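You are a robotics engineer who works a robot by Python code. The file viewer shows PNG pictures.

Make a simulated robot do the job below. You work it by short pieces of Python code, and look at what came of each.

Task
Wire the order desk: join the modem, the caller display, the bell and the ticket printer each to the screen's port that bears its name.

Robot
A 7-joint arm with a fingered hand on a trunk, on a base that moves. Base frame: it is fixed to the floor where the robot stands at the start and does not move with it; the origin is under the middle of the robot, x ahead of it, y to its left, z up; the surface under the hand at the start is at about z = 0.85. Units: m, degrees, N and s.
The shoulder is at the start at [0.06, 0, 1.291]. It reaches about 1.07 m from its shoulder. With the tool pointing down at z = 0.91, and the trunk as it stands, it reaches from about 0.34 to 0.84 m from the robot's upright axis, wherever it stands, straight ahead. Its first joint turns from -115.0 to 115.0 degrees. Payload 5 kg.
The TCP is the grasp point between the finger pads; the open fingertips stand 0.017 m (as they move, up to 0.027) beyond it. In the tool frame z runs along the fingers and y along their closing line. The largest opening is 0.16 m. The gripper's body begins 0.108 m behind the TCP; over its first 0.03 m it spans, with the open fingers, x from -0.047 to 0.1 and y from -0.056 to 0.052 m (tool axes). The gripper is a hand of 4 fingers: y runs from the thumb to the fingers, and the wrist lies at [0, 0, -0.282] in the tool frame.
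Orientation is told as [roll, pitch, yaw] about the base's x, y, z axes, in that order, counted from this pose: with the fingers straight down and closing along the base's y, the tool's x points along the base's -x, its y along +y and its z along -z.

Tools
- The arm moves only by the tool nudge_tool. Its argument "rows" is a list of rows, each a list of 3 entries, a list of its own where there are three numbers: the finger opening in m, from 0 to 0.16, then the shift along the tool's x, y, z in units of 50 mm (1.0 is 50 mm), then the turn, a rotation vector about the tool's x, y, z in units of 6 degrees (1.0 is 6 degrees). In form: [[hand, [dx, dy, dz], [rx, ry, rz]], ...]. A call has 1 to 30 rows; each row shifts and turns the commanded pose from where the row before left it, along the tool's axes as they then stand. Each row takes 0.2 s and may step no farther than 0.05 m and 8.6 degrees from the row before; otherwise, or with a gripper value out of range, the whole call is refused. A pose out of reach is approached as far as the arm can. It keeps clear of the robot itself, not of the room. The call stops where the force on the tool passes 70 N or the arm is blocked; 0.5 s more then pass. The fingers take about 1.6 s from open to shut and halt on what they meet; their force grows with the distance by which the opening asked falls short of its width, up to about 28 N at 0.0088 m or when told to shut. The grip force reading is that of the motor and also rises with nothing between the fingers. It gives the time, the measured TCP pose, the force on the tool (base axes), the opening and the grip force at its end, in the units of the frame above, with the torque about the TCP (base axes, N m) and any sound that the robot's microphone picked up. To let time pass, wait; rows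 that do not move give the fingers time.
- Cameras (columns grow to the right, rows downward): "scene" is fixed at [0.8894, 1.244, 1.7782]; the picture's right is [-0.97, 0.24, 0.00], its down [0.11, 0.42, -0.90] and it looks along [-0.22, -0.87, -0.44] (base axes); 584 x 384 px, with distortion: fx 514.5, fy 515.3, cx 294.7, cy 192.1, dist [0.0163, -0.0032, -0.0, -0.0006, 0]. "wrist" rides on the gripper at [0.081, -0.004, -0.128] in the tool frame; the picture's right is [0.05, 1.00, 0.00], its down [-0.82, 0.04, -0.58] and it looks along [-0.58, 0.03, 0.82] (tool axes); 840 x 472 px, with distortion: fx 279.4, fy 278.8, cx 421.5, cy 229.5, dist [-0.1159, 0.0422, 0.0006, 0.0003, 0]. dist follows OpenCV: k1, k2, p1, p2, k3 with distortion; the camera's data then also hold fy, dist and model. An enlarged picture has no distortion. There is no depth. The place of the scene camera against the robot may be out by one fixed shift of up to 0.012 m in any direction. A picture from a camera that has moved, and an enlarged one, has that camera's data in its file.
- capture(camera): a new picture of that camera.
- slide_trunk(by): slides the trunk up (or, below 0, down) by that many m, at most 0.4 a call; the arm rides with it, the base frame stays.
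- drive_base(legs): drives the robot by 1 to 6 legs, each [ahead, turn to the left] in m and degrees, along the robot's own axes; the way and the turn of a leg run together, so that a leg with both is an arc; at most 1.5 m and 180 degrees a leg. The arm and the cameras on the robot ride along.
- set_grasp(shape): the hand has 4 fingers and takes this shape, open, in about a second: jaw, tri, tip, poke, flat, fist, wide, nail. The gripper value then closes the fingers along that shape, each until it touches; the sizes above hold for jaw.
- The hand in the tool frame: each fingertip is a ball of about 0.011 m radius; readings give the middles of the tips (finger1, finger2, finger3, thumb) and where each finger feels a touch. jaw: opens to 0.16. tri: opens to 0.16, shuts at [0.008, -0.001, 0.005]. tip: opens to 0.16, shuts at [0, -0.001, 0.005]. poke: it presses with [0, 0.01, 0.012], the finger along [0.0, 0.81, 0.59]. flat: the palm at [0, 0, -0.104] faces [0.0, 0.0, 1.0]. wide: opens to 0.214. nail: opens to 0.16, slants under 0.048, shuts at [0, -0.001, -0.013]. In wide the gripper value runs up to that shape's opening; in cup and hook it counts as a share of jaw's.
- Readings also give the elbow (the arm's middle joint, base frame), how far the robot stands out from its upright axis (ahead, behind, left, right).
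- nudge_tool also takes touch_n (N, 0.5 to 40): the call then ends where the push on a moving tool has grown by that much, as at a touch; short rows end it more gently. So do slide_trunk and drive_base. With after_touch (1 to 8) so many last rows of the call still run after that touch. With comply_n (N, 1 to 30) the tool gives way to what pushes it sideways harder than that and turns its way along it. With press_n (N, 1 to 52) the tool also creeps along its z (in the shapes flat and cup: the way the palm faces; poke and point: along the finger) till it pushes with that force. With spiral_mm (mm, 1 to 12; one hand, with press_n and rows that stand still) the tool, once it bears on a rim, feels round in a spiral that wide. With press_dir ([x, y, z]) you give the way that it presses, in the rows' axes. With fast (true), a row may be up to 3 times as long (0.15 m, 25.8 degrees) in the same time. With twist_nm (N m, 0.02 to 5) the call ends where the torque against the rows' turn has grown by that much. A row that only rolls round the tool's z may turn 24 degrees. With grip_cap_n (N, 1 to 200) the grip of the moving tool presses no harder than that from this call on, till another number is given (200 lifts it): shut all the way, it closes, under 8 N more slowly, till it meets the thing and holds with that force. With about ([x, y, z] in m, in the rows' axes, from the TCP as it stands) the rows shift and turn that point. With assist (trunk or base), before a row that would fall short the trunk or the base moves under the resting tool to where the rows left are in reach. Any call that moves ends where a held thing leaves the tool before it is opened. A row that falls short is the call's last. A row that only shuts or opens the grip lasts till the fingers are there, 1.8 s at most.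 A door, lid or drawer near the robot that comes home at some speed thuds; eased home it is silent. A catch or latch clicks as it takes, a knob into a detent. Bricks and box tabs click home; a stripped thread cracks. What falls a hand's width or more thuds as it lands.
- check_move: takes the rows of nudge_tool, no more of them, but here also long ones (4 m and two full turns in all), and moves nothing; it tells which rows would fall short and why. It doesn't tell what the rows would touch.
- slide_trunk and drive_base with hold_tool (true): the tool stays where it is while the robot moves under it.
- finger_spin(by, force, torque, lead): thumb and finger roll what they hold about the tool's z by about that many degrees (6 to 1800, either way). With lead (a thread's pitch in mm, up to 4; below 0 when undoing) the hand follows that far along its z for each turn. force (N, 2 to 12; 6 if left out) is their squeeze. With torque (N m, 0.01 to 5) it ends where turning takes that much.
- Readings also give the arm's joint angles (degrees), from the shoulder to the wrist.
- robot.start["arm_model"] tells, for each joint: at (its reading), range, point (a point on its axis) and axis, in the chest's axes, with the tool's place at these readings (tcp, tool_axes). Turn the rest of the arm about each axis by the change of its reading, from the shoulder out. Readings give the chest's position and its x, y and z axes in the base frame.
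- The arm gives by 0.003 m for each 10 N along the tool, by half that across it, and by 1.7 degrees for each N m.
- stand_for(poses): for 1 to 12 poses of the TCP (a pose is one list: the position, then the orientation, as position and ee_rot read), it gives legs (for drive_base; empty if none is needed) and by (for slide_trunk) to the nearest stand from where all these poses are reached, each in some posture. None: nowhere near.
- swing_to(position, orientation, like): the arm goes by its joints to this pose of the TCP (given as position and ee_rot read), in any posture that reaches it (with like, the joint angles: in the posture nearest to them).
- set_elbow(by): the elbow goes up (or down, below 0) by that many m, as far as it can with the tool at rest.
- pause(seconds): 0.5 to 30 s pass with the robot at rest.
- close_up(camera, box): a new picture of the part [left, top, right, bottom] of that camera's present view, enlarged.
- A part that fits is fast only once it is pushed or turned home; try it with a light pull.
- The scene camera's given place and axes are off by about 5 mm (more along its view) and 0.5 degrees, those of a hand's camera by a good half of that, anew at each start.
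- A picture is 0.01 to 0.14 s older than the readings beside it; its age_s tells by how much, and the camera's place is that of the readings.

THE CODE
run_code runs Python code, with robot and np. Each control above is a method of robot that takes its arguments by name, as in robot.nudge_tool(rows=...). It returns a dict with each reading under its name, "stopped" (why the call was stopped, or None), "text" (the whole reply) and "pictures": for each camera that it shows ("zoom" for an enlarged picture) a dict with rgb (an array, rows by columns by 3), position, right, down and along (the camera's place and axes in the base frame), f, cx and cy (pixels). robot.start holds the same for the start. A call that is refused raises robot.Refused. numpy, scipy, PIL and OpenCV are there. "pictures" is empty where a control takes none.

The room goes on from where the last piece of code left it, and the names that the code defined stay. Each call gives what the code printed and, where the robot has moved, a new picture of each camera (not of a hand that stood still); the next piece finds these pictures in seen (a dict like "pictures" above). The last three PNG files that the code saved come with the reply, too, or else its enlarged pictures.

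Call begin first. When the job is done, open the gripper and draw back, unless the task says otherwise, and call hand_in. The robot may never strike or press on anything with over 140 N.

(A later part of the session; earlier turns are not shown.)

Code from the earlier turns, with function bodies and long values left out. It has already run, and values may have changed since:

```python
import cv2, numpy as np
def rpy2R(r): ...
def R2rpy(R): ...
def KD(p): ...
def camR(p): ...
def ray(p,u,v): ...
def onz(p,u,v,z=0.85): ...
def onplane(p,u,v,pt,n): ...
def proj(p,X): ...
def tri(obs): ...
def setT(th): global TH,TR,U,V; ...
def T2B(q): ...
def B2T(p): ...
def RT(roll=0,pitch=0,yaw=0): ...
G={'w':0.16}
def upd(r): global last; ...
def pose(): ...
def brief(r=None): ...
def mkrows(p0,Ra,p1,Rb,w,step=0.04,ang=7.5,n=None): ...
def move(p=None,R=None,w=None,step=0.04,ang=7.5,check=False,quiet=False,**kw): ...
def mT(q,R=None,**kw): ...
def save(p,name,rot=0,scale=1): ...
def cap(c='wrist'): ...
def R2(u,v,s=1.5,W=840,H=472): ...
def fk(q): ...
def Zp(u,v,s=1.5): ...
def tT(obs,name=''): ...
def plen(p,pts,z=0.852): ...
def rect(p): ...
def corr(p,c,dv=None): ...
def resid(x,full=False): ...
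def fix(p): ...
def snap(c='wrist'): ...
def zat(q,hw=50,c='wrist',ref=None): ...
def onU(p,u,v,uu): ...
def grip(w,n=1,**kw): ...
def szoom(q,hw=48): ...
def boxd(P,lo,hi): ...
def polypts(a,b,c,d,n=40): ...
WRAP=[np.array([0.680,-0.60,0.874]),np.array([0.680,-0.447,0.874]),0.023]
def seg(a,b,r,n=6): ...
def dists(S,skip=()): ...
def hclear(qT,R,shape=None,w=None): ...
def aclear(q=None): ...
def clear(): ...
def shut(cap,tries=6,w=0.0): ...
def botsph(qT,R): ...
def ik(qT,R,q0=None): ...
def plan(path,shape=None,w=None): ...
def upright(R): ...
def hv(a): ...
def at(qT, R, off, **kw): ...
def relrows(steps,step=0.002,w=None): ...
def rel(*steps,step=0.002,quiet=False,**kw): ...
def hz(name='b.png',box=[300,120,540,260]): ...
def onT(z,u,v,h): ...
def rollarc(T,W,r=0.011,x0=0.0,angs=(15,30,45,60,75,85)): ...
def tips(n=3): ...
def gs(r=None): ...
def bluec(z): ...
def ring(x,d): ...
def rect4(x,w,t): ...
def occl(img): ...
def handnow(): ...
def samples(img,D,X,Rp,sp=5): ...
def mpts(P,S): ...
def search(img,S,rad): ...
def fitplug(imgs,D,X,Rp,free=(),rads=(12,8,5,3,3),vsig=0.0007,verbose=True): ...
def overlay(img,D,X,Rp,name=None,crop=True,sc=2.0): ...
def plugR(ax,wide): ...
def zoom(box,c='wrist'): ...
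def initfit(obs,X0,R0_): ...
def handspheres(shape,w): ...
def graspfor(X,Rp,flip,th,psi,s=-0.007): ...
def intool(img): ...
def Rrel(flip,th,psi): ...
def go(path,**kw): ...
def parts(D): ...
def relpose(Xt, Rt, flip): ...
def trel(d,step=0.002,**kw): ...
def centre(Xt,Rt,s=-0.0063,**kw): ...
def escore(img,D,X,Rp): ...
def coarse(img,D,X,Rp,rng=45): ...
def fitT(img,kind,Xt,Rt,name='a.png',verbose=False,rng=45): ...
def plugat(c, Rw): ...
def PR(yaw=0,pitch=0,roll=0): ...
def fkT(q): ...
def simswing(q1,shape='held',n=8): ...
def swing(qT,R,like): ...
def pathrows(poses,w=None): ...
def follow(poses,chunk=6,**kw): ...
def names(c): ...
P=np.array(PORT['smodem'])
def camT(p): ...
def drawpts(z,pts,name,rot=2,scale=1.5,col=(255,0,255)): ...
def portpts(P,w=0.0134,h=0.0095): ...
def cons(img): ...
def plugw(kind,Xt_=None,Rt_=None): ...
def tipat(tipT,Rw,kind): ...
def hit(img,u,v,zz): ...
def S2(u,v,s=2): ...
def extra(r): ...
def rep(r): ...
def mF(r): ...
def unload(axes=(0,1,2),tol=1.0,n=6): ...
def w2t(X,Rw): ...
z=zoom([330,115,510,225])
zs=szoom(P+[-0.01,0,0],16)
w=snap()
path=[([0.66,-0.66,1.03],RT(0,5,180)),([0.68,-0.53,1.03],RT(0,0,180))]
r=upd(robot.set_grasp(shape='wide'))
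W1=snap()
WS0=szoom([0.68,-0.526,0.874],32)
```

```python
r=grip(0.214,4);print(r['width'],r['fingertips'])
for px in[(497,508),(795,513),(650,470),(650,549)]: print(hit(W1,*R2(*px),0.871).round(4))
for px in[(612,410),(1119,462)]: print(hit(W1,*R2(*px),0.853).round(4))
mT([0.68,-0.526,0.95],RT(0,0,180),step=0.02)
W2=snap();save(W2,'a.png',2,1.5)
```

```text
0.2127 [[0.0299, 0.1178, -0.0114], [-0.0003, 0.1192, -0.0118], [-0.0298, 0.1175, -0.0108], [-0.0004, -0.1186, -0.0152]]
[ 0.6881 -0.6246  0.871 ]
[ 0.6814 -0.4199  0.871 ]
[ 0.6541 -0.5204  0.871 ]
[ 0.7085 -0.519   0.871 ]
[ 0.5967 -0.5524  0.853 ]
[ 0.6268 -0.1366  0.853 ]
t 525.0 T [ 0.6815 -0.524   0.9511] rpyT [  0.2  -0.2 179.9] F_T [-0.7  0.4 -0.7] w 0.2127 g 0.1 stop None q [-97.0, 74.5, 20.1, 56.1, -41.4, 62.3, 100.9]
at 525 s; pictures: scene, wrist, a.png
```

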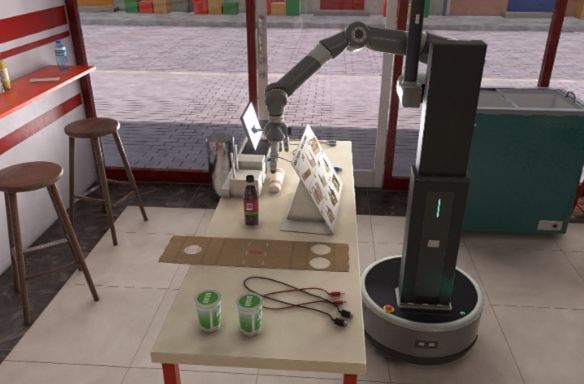

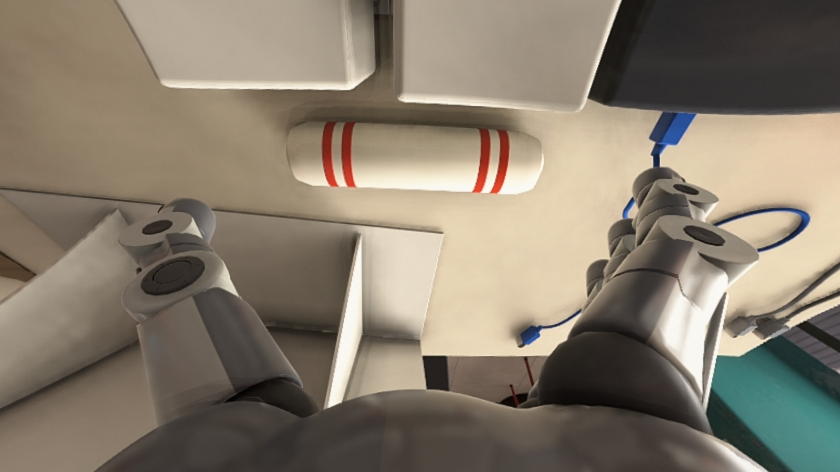

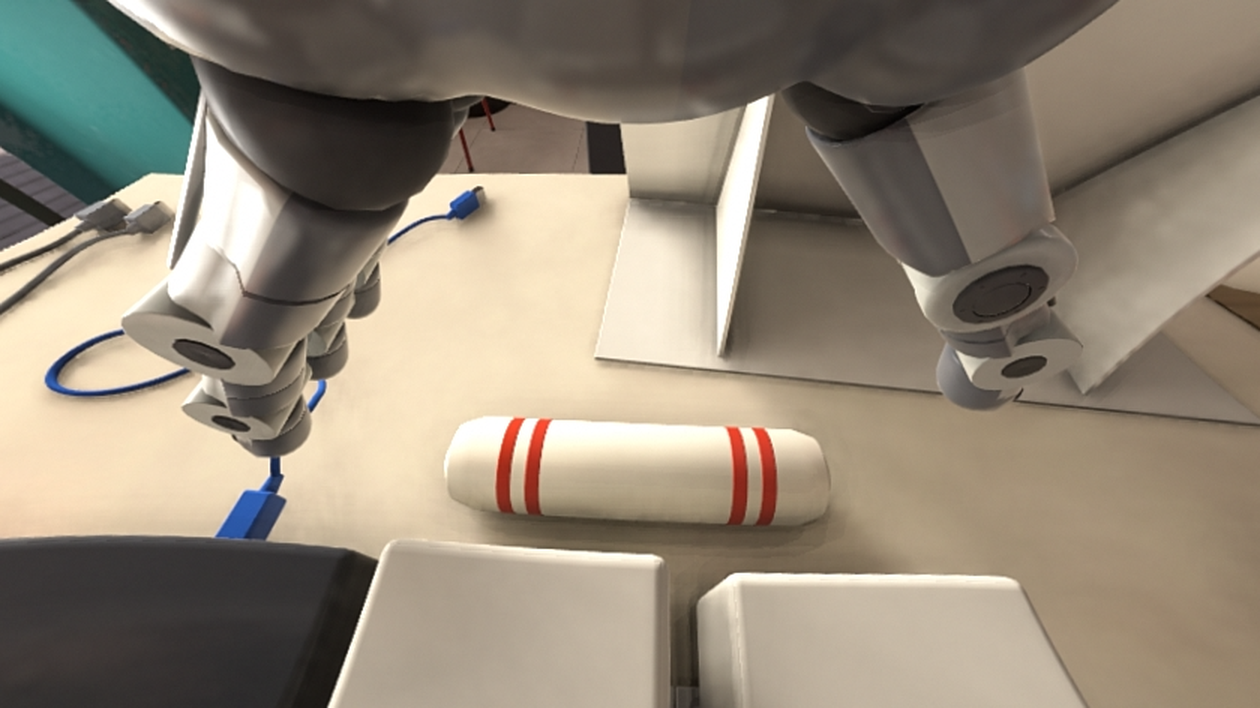

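```python
for zz in(0.871,0.885):
    print(zz,[hit(W1,*R2(*px),zz).round(4)[:2] for px in[(497,508),(795,513)]],[hit(W2,*R2(*px),zz).round(4)[:2] for px in[(444,466),(831,480),(640,422),(640,522)]])
print(hclear([0.68,-0.522,0.863],RT(0,0,180),'jaw',0.214)); print(aclear(ik([0.655,-0.522,0.863],RT(0,0,180))[0]))
mT([0.681,-0.522,0.91],RT(0,0,180),step=0.01,touch_n=2)
r=mT([0.681,-0.522,0.864],RT(0,0,180),step=0.004,touch_n=2)
W3=snap();save(W3,'a.png',2,1.5)
save(szoom([0.68,-0.526,0.874],32),'b.png',scale=2)
```

```text
0.871 [array([ 0.6881, -0.6246]), array([ 0.6814, -0.4199])] [array([ 0.6855, -0.6258]), array([ 0.6834, -0.4203]), array([ 0.653 , -0.5221]), array([ 0.7083, -0.5203])]
0.885 [array([ 0.6918, -0.62  ]), array([ 0.6854, -0.4253])] [array([ 0.6907, -0.619 ]), array([ 0.6888, -0.4272]), array([ 0.6604, -0.5222]), array([ 0.712 , -0.5205])]
{'table': -0.0043, 'wrap': 0.0089, 'screen': 0.017, 'caller': 0.018}
({'sign': 0.0381, 'panel': 0.1415, 'caller': 0.143, 'ant': 0.1625}, array([ 0.381, -0.659,  1.395]))
t 527.1 T [ 0.679  -0.5222  0.9099] rpyT [ -0.3  -0.2 179.8] F_T [0.2 0.6 0.4] w 0.2127 g 0.0 stop None q [-97.5, 79.1, 19.8, 53.1, -40.8, 60.1, 101.0]
t 529.9 T [ 0.6813 -0.5223  0.8639] rpyT [   0.1    0.  -179.5] F_T [ 0.8 -0.6 -0.8] w 0.2127 g 0.1 stop None q [-98.9, 85.4, 18.9, 46.8, -40.8, 59.3, 100.1]
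at 530 s; pictures: scene, wrist, a.png, b.png
```

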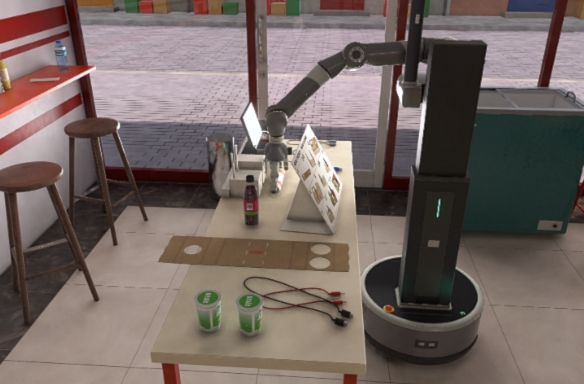

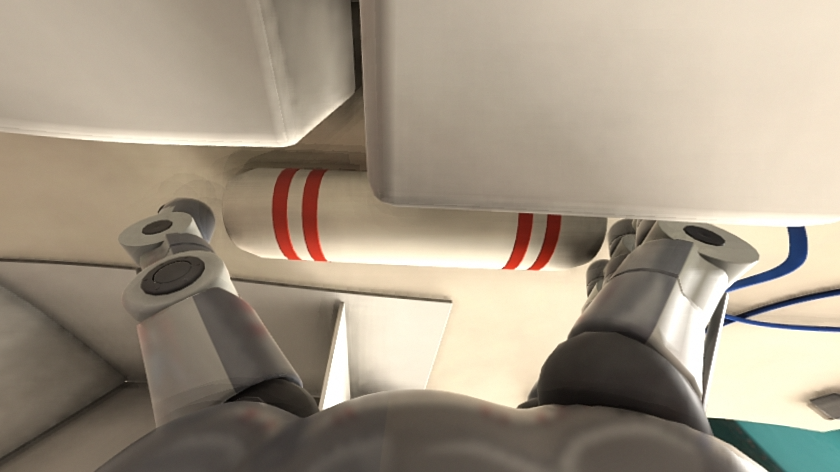

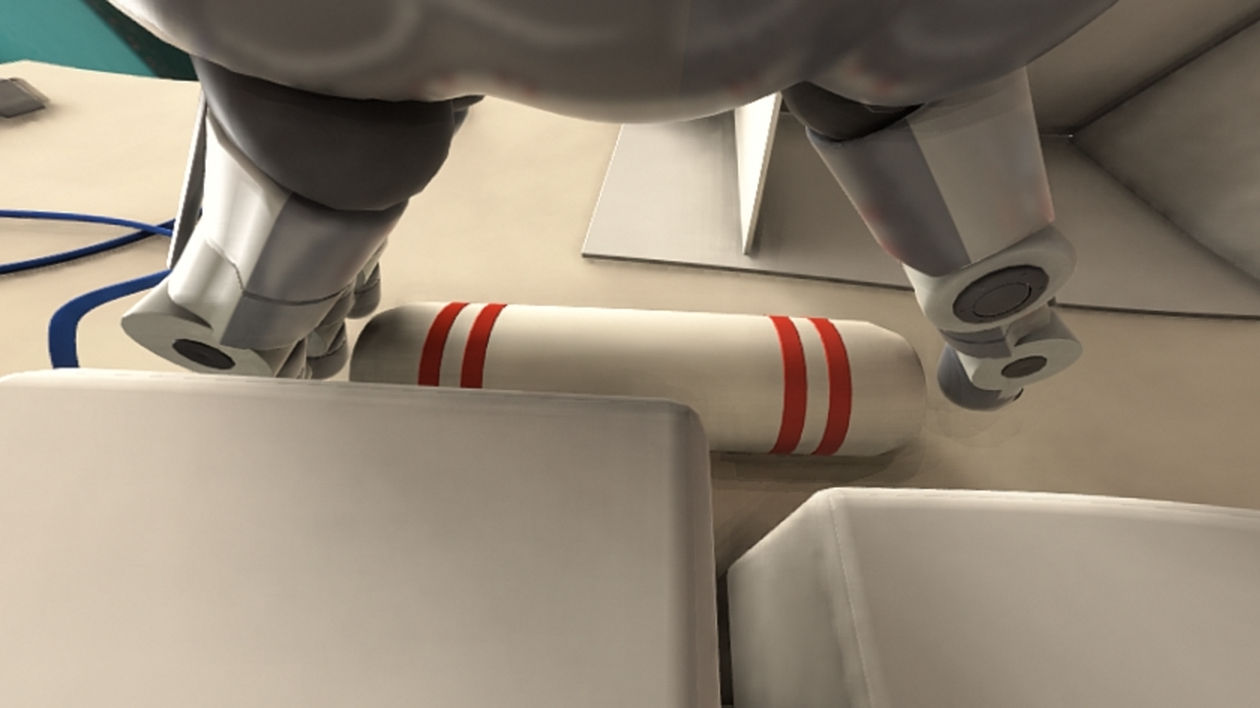

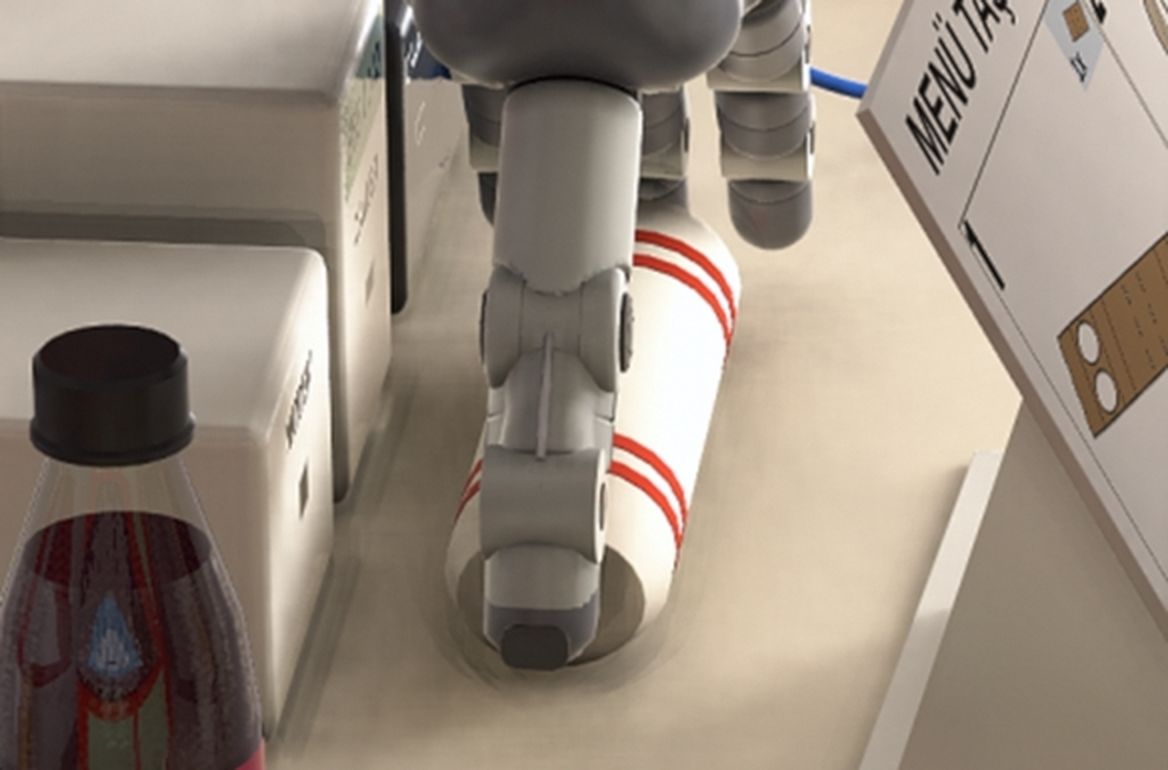

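```python
for w_ in(0.205,0.2,0.195,0.19,0.186):
    r=grip(w_,3,grip_cap_n=10);brief(r)
    if r['gripper_force']>7: break
r=rel([0,0,0.005],[0,0,0],[0,0,0],[0,0,0],step=0.001);print(mF(r),r['fingertips'])
save(szoom([0.68,-0.526,0.874],32),'b.png',scale=2)
```

```text
t 531.4 T [ 0.6812 -0.5226  0.8639] rpyT [   0.1    0.  -179.6] F_T [ 0.9 -0.5  0.4] w 0.2054 g 0.0 stop None q [-98.9, 85.3, 19.0, 47.0, -40.8, 59.2, 100.2]
t 532.4 T [ 0.6812 -0.5228  0.864 ] rpyT [   0.1    0.  -179.6] F_T [-0.7 -1.1  0.2] w 0.2018 g 0.1 stop None q [-98.9, 85.3, 18.9, 47.0, -40.8, 59.2, 100.2]
    touch: [-, [0.0, 0.0991, -0.0115], -, [-0.0004, -0.0993, -0.0133]]
t 533.7 T [ 0.6818 -0.5214  0.8654] rpyT [   0.     0.  -179.5] F_T [0.4 1.2 1.9] w 0.1989 g 9.8 stop None q [-98.9, 85.3, 19.0, 46.9, -40.8, 59.2, 100.1]
    touch: [-, [-0.0001, 0.1004, -0.0117], -, [-0.0002, -0.0998, -0.0116]]
t 535.5 T [ 0.6816 -0.5223  0.8694] rpyT [   0.1    0.  -179.5] F_T [ 0.7  0.  -2.7] w 0.1971 g 9.1 stop None q [-98.8, 84.6, 18.9, 47.8, -40.7, 59.1, 100.3]
    touch: [-, [-0.0001, 0.1001, -0.0091], -, [-0.0002, -0.1005, -0.0117]]
[-0.0315  0.1265 -1.57  ] [[0.0301, 0.1042, -0.0023], [0.0006, 0.1106, -0.0071], [-0.0301, 0.105, -0.0043], [0.0001, -0.1117, -0.009]]
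at 536 s; pictures: scene, wrist, b.png
```

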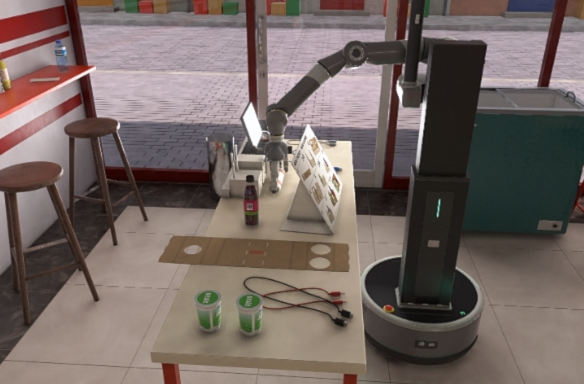

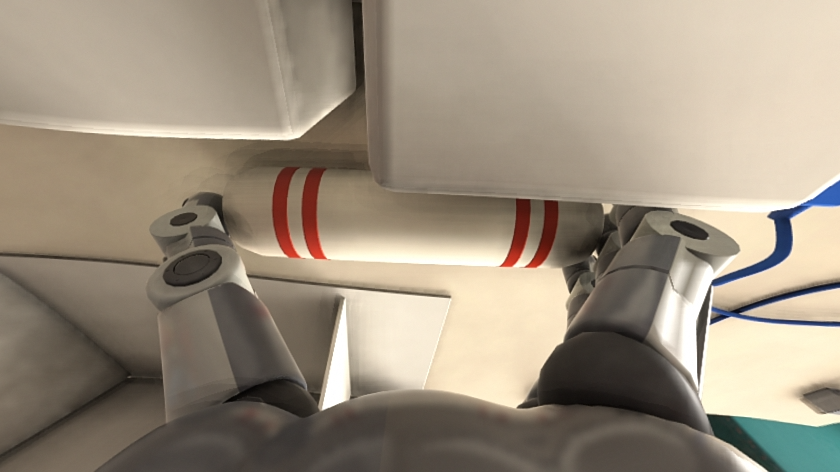

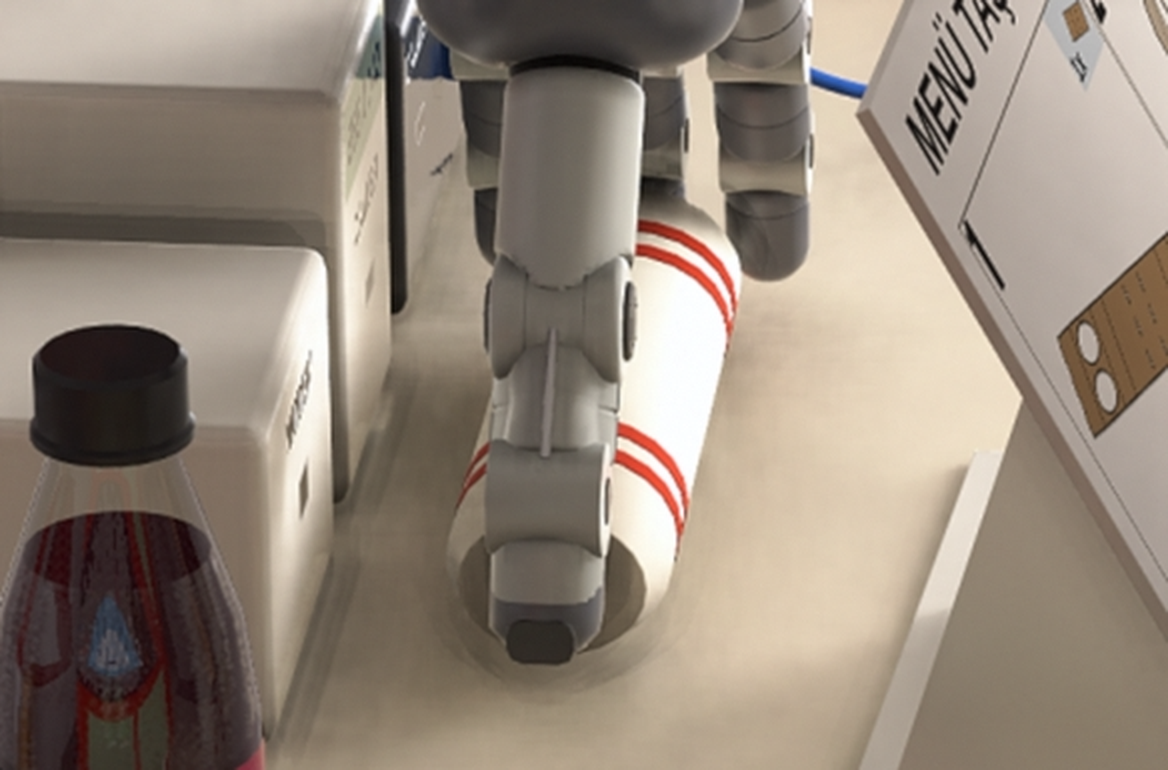

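```python
rel([0,0,0.002],[-0.028,0,0],step=0.003,quiet=True)
r=rel([0,0,-0.0062],[0,0,0],[0,0,0],step=0.001);print(mF(r))
r=grip(0.203,3,grip_cap_n=200);r=grip(0.214,4);brief(r)
save(szoom([0.68,-0.526,0.874],32),'b.png',scale=2)
rel([0,0,0.045],step=0.005,touch_n=2)
mT([0.665,-0.53,1.03],RT(0,0,180),step=0.02)
W4=snap();save(W4,'a.png',2,1.5)
```

```text
t 540.5 T [ 0.6528 -0.5227  0.8679] rpyT [   0.     0.1 -179.6] F_T [0.8 0.3 4. ] w 0.196 g 2.7 stop None q [-97.6, 80.6, 19.3, 57.9, -41.3, 52.8, 106.0]
    touch: [-, [0.0014, 0.0998, -0.0112], -, [0.0011, -0.1001, -0.0102]]
[-0.2683  0.8382  4.34  ]
t 544.0 T [ 0.6552 -0.5215  0.867 ] rpyT [   0.1    0.  -179.5] F_T [ 0.9 -0.   0. ] w 0.2139 g 0.1 stop None q [-97.7, 80.5, 19.2, 57.8, -41.3, 53.0, 106.0]
t 546.4 T [ 0.6543 -0.5225  0.9109] rpyT [   0.1    0.  -179.6] F_T [-0.3  0.8 -0.4] w 0.2139 g 0.1 stop None q [-97.1, 75.1, 19.3, 62.3, -40.7, 54.2, 105.8]
t 548.0 T [ 0.6627 -0.5316  1.0296] rpyT [  0.1   0.3 179.9] F_T [1.3 0.5 0.2] w 0.2139 g 0.1 stop None q [-95.5, 62.9, 19.9, 67.4, -39.2, 62.1, 101.6]
at 548 s; pictures: scene, wrist, b.png, a.png
```

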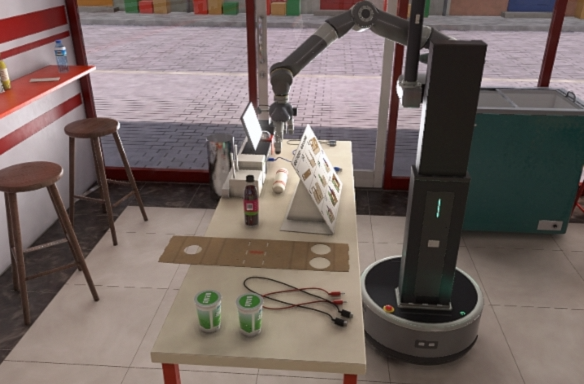

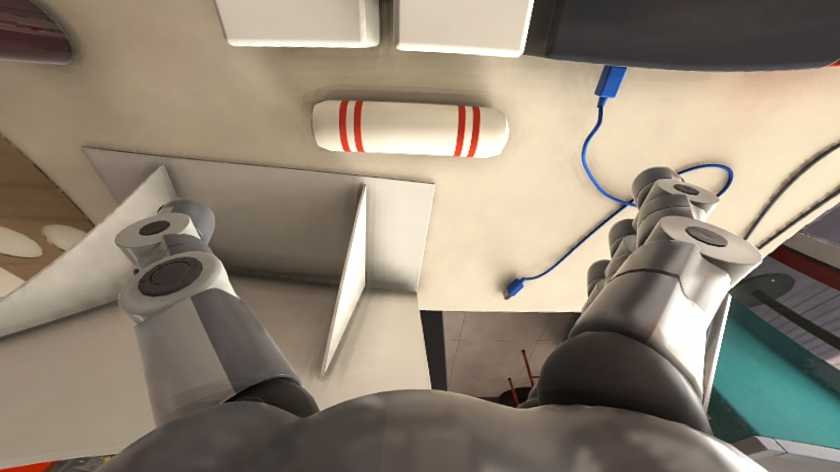

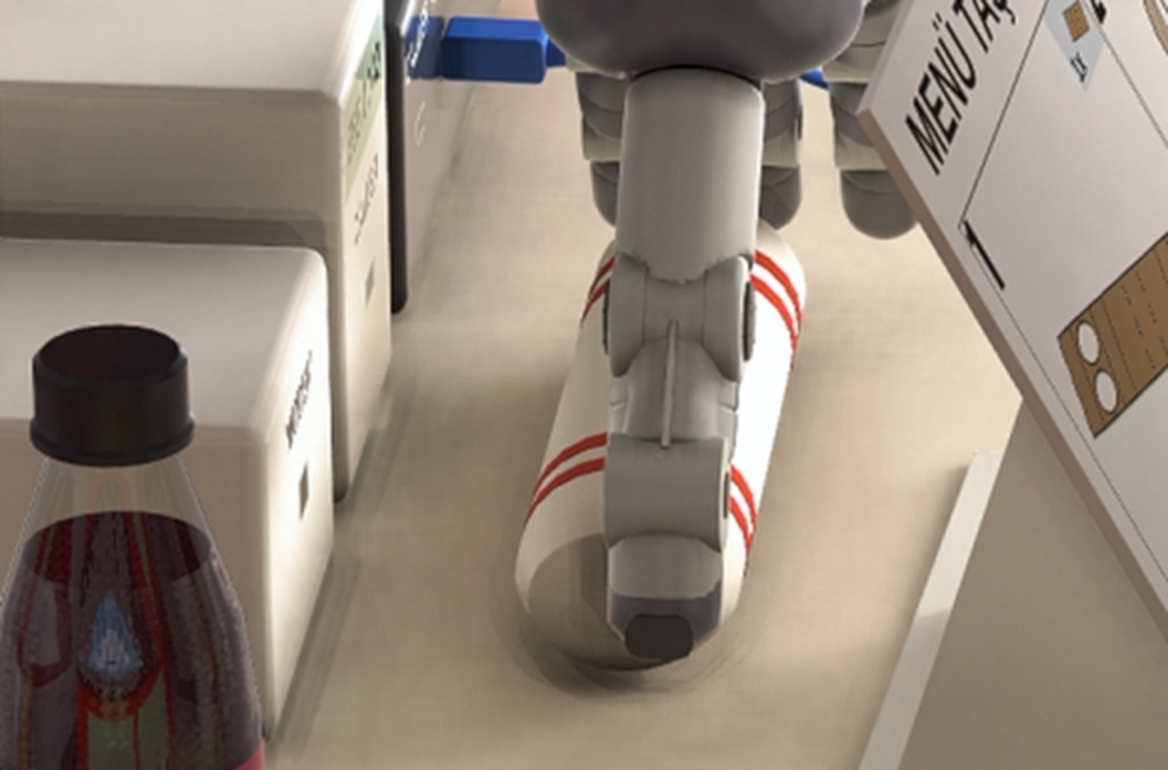

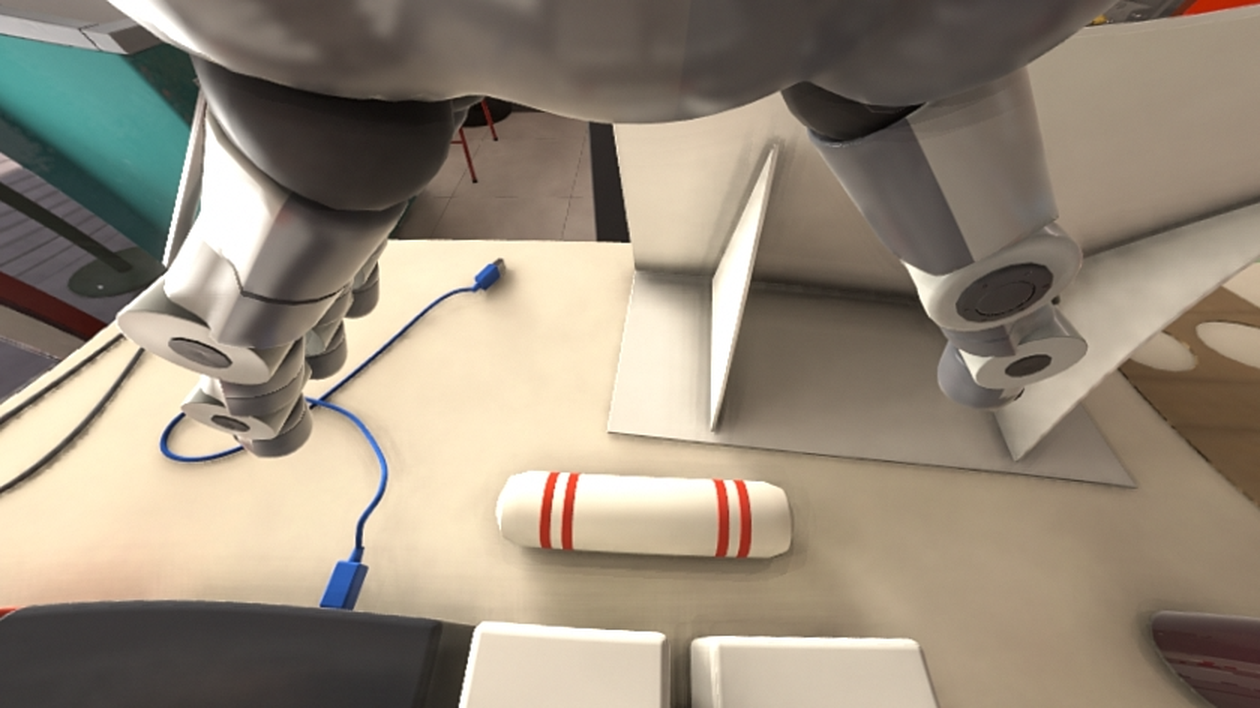

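```python
WS1=szoom([0.68,-0.526,0.874],32)
a=WS0['rgb'][220:350,200:400];b=WS1['rgb'][220:350,235:435]
im=np.hstack([a,b]).astype(float);im=np.clip((im-60)*1.5,0,255).astype(np.uint8)
save(im,'b.png',scale=3.2)
for px in[(495,516),(792,520),(645,476),(645,555)]: print(hit(W4,*R2(*px),0.871).round(4))
r=upd(robot.pause(seconds=2))
save(szoom([0.68,-0.526,0.874],32),'a.png',scale=2)
```

```text
[ 0.6744 -0.6247  0.871 ]
[ 0.6678 -0.4223  0.871 ]
[ 0.6399 -0.5234  0.871 ]
[ 0.6936 -0.5219  0.871 ]
at 550 s; pictures: scene, wrist, b.png, a.png
```

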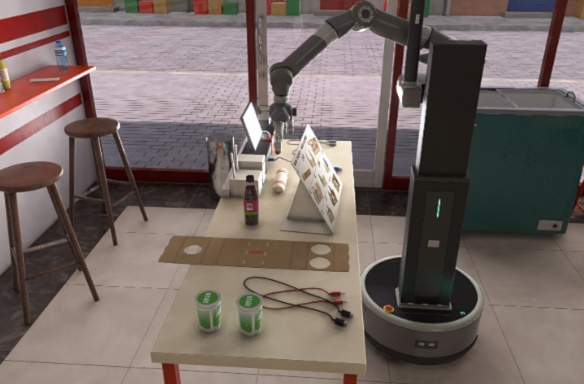

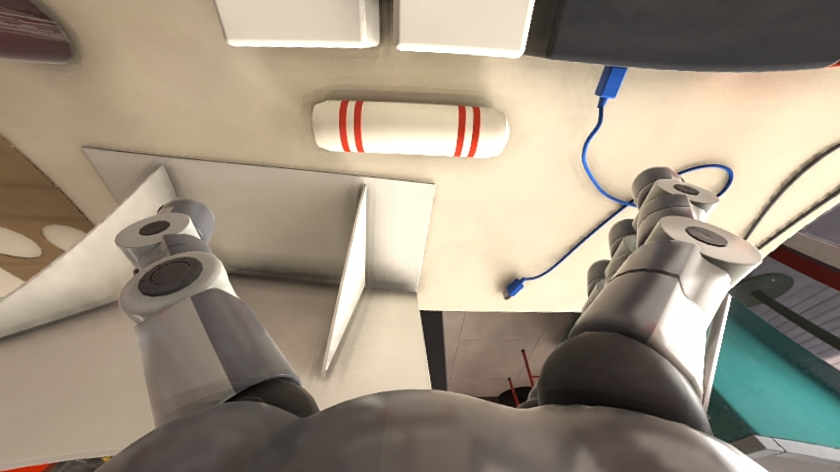

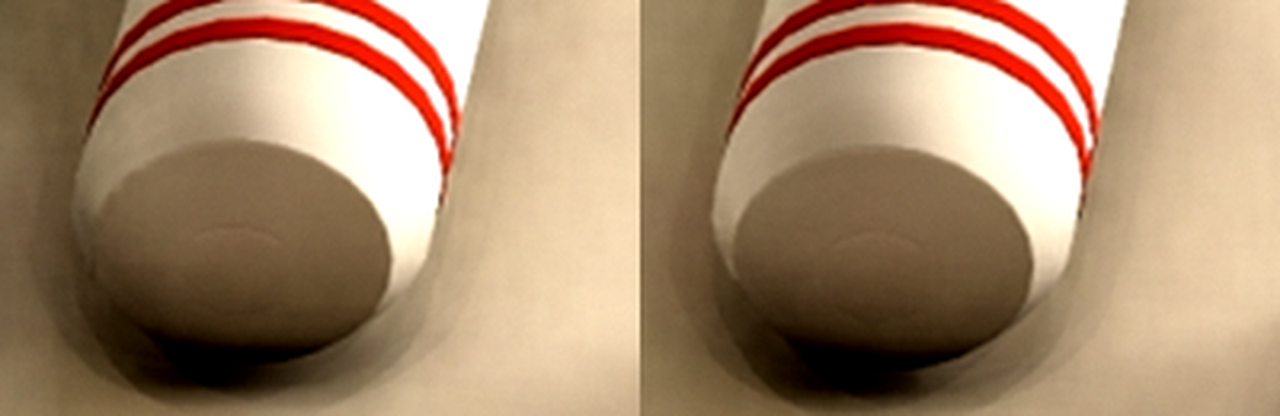

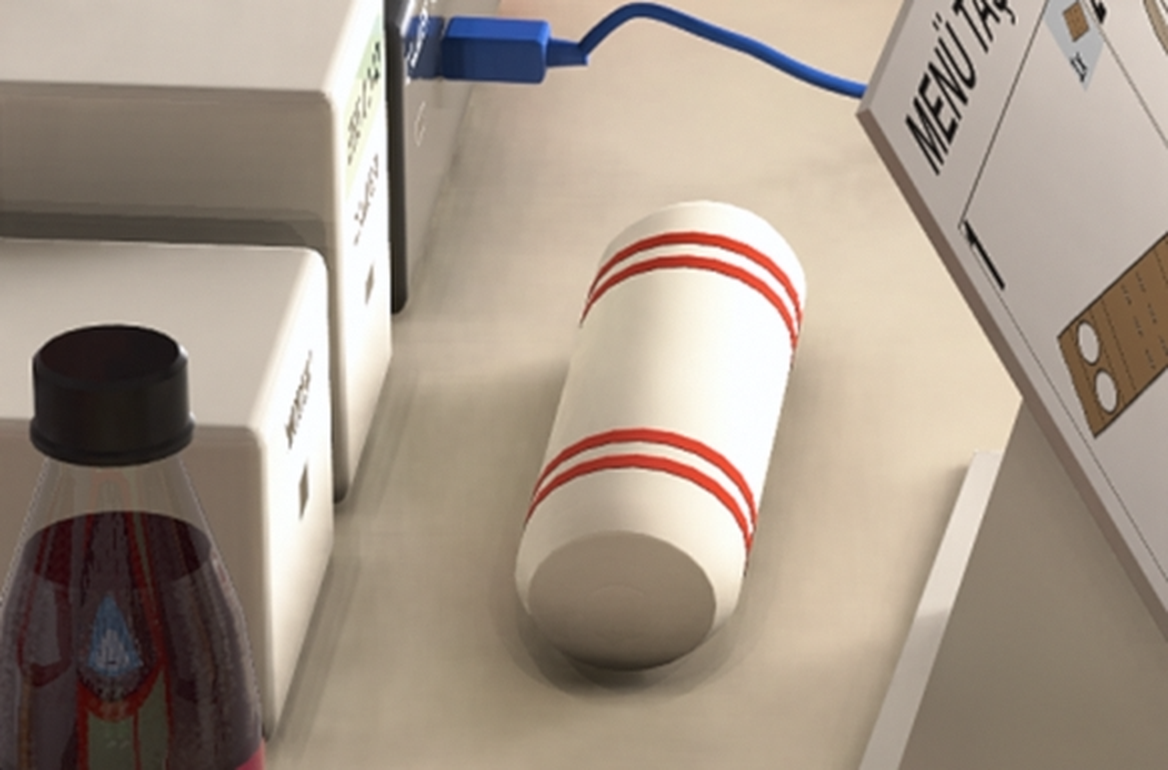

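```python
mT([0.667,-0.523,0.91],RT(0,0,180),step=0.015,touch_n=2)
r=mT([0.667,-0.523,0.863],RT(0,0,180),step=0.004,touch_n=2)
if not r['stopped']:
    for w_ in(0.205,0.2,0.195,0.191):
        r=grip(w_,3,grip_cap_n=12)
    brief(r)
    r=rel([0,0,0.012],[-0.014,0,0],[0,0,0],[0,0,0],step=0.002);print(mF(r))
    save(szoom([0.68,-0.526,0.874],32),'c.png',scale=1.5)
    r=rel([0,0,-0.012],step=0.001,touch_n=1.5)
    r=grip(0.203,3,grip_cap_n=200);r=grip(0.214,4);brief(r)
    rel([0,0,0.045],step=0.005,touch_n=2)
    mT([0.665,-0.53,1.03],RT(0,0,180),step=0.02)
W5=snap();save(W5,'a.png',2,1.5)
save(szoom([0.68,-0.526,0.874],32),'b.png',scale=2)
```

```text
t 555.2 T [ 0.6678 -0.522   0.9115] rpyT [ -0.2  -0.1 180. ] F_T [ 0.2 -0.3 -0.1] w 0.2139 g 0.1 stop None q [-97.3, 76.9, 19.5, 57.8, -40.5, 57.0, 103.6]
t 558.2 T [ 0.6678 -0.5233  0.8608] rpyT [ -0.2  -0.1 180. ] F_T [0.6 0.4 0.6] w 0.2139 g 0.1 stop None q [-98.2, 83.1, 18.8, 52.6, -40.1, 55.5, 103.2]
t 563.4 T [ 0.6651 -0.5229  0.8626] rpyT [ -0.3   0.  179.9] F_T [-0.3  0.3  1.1] w 0.1995 g 11.9 stop None q [-98.2, 82.9, 18.8, 52.9, -40.1, 55.3, 103.4]
    touch: [-, [0.0009, 0.1003, -0.0151], -, [0.0004, -0.0991, -0.0137]]
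t 566.5 T [ 0.6527 -0.523   0.8748] rpyT [  0.2   0.1 179.8] F_T [-0.3 -0.3 -2.8] w 0.199 g 12.2 stop None q [-98.1, 79.2, 18.2, 59.2, -39.8, 52.5, 106.3]
    touch: [-, [-0.0004, 0.0998, -0.0138], -, [-0.0004, -0.0998, -0.0133]]
[-0.3949  0.5853 -1.11  ]
t 569.9 T [ 0.6523 -0.5239  0.8624] rpyT [  0.2   0.1 179.9] F_T [ 0.6  0.6 -1.3] w 0.2023 g 11.8 stop stopped in row 12: the force on the tool changed by as much as was asked; the commanded pose now lies on the row's line, as far along as the tool got q [-98.3, 80.7, 18.0, 57.7, -39.7, 52.4, 106.1]
    touch: [-, [-0.0004, 0.0987, -0.0145], -, [-0.0005, -0.1014, -0.0152]]
t 572.5 T [ 0.6521 -0.5239  0.862 ] rpyT [  0.2   0.1 179.9] F_T [ 0.6 -0.3  0.5] w 0.2139 g 0.1 stop None q [-98.3, 80.8, 18.0, 57.8, -39.7, 52.3, 106.1]
t 574.7 T [ 0.6519 -0.5235  0.9073] rpyT [  0.1   0.2 179.9] F_T [-0.7  0.1  0.6] w 0.2139 g 0.0 stop None q [-97.8, 74.9, 18.1, 62.5, -39.1, 53.6, 105.9]
t 576.6 T [ 0.6647 -0.5298  1.0288] rpyT [  0.1   0.1 179.9] F_T [-0.  -0.2 -0.1] w 0.2139 g 0.0 stop None q [-96.4, 63.1, 18.7, 66.2, -38.0, 62.9, 100.5]
at 577 s; pictures: scene, wrist, c.png, a.png, b.png
```

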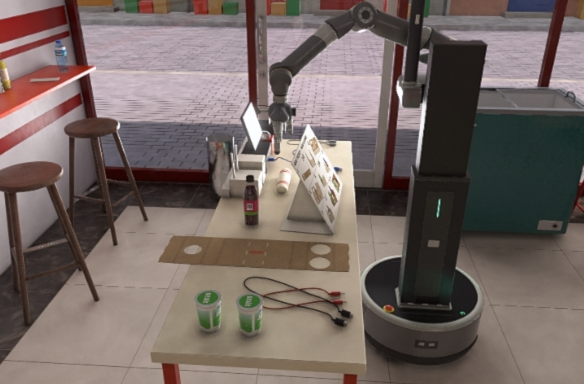

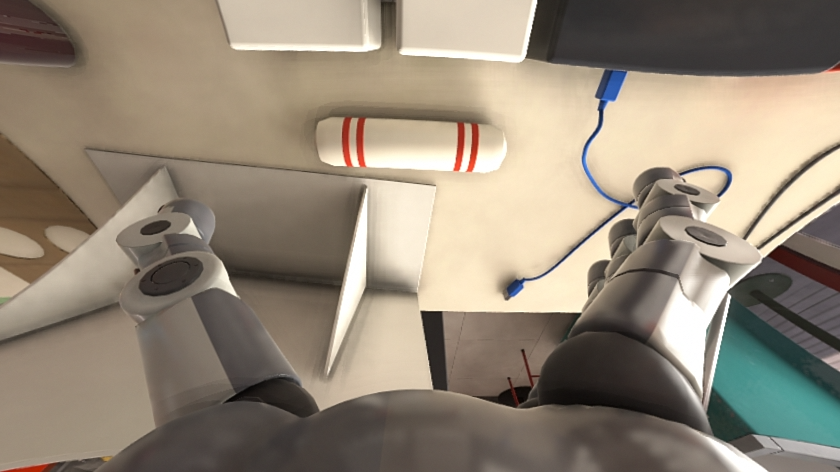

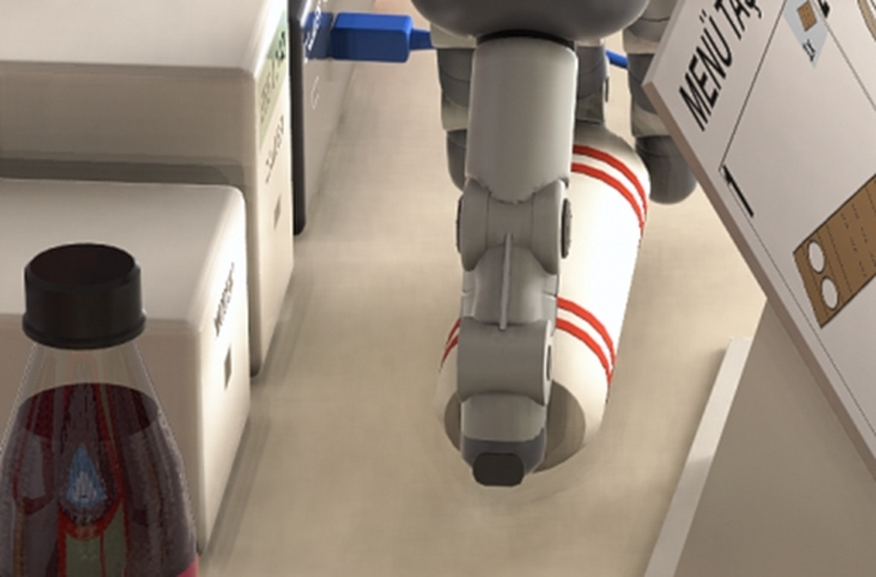

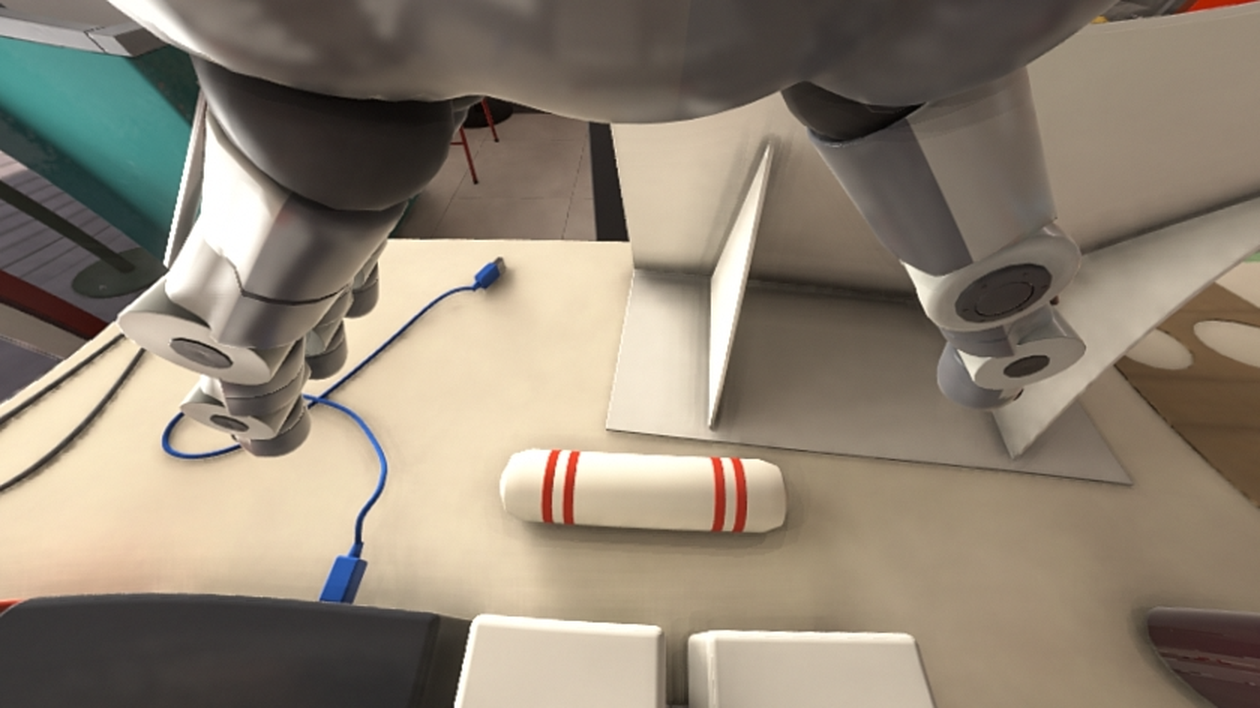

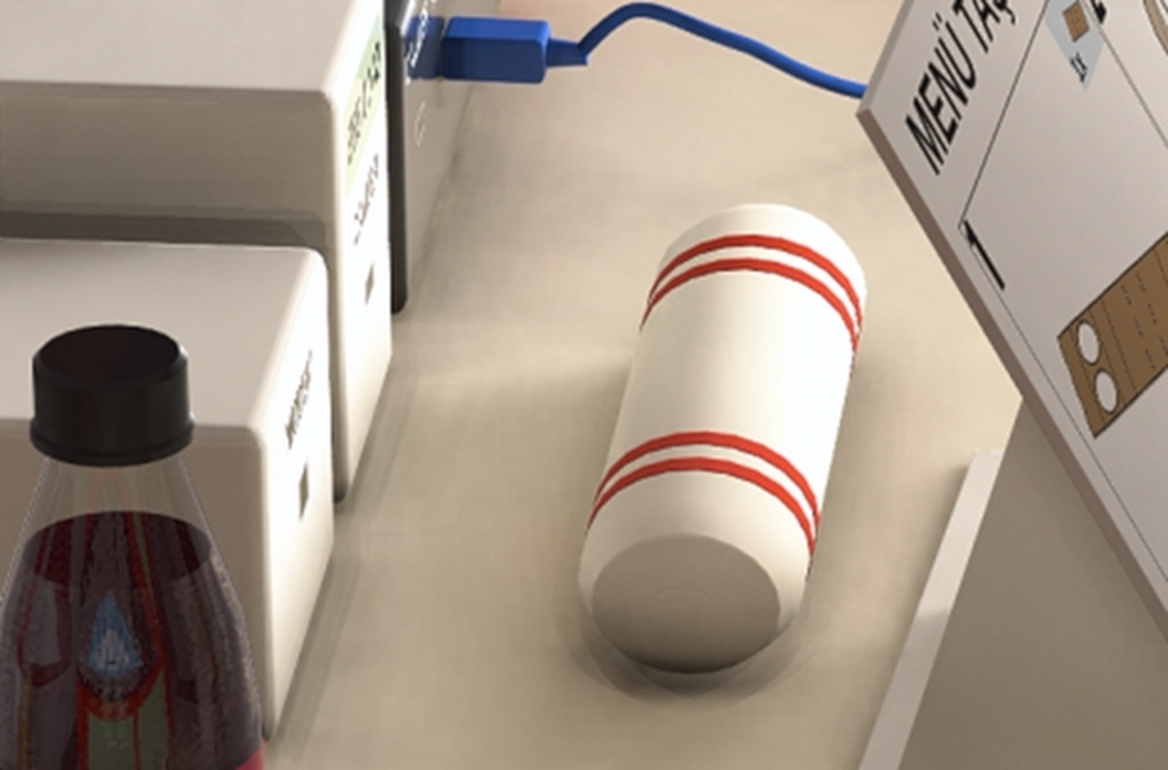

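```python
WRAP[0][:]=[0.652,-0.6,0.871];WRAP[1][:]=[0.652,-0.447,0.871];WRAP[2]=0.025
r=upd(robot.set_grasp(shape='tip'));G['w']=0.16
r=grip(0.026,2)
path=[([0.66,-0.68,1.05],RT(0,0,180)),([0.52,-0.74,1.02],RT(0,0,165)),([0.431,-0.696,0.93],RT(0,0,152.7))]
plan(path,'free',0.026)
go(path)
z=zat([0.4275,-0.694,0.859],hw=60);save(z,'b.png',2,1.5)
X0=T2B([0.4275,-0.694,0.8595]);Xt,Rt=fitT(z,'rj',*w2t(X0,PR(152.7,0,90)));plugw('rj')
```

```text
[ 0.66 -0.68  1.05] err 0.0 [-82.  57.  19.  76. -37.  59.  90.] H {'panel': 0.097, 'sign': 0.1055, 'caller': 0.1202, 'dome': 0.126} A {'sign': 0.2079, 'panel': 0.2219, 'caller': 0.3288, 'ant': 0.3456}
[ 0.52 -0.74  1.02] err 0.0 [-77.  45.  14. 107. -29.  36. 109.] H {'sign': 0.1062, 'table': 0.1505, 'wrap': 0.1842, 'panel': 0.2143} A {'sign': 0.2008, 'panel': 0.3098, 'dome': 0.3678, 'screen': 0.3691}
[ 0.431 -0.696  0.93 ] err 0.0 [-90.  50.   3. 119. -17.  13. 130.] H {'table': 0.0605, 'sign': 0.0731, 'wrap': 0.1867, 'leg': 0.2374} A {'sign': 0.146, 'table': 0.2967, 'wrap': 0.3273, 'caller': 0.3503}
t 582.1 T [ 0.6596 -0.679   1.0514] rpyT [ -0.5  -0.1 180. ] F_T [ 0.8 -0.4  0.1] w 0.0268 g 0.0 stop None q [-81.5, 57.2, 20.4, 75.5, -37.6, 59.9, 90.4]
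hand {'panel': 0.0979, 'sign': 0.1049, 'screen': 0.1181, 'caller': 0.1208} arm {'sign': 0.209, 'panel': 0.2221, 'caller': 0.3296, 'ant': 0.3458} [ 0.342 -0.761  1.551]
t 583.4 T [ 0.521  -0.7429  1.0172] rpyT [  0.1   0.  164.7] F_T [ 0.   0.  -0.2] w 0.0268 g 0.0 stop None q [-75.1, 45.3, 16.1, 106.8, -31.8, 35.9, 111.9]
hand {'sign': 0.109, 'table': 0.1476, 'wrap': 0.1831, 'panel': 0.2124} arm {'sign': 0.1994, 'panel': 0.3069, 'dome': 0.3642, 'screen': 0.3657} [ 0.293 -0.79   1.617]
t 584.7 T [ 0.4307 -0.6955  0.9326] rpyT [  0.3   0.1 152.8] F_T [1.  0.2 0.7] w 0.0268 g 0.0 stop None q [-89.1, 49.8, 5.3, 119.5, -25.0, 13.4, 137.2]
hand {'table': 0.0629, 'sign': 0.0723, 'wrap': 0.1875, 'leg': 0.2395} arm {'sign': 0.1455, 'table': 0.2994, 'wrap': 0.3288, 'caller': 0.3511} [ 0.32  -0.725  1.592]
score 0.84 plug c [ 0.4272 -0.694   0.8584] tip [ 0.404  -0.6823  0.8586] ypr [153.3  -0.4  90.6]
at 585 s; pictures: scene, wrist, b.png, a.png
```

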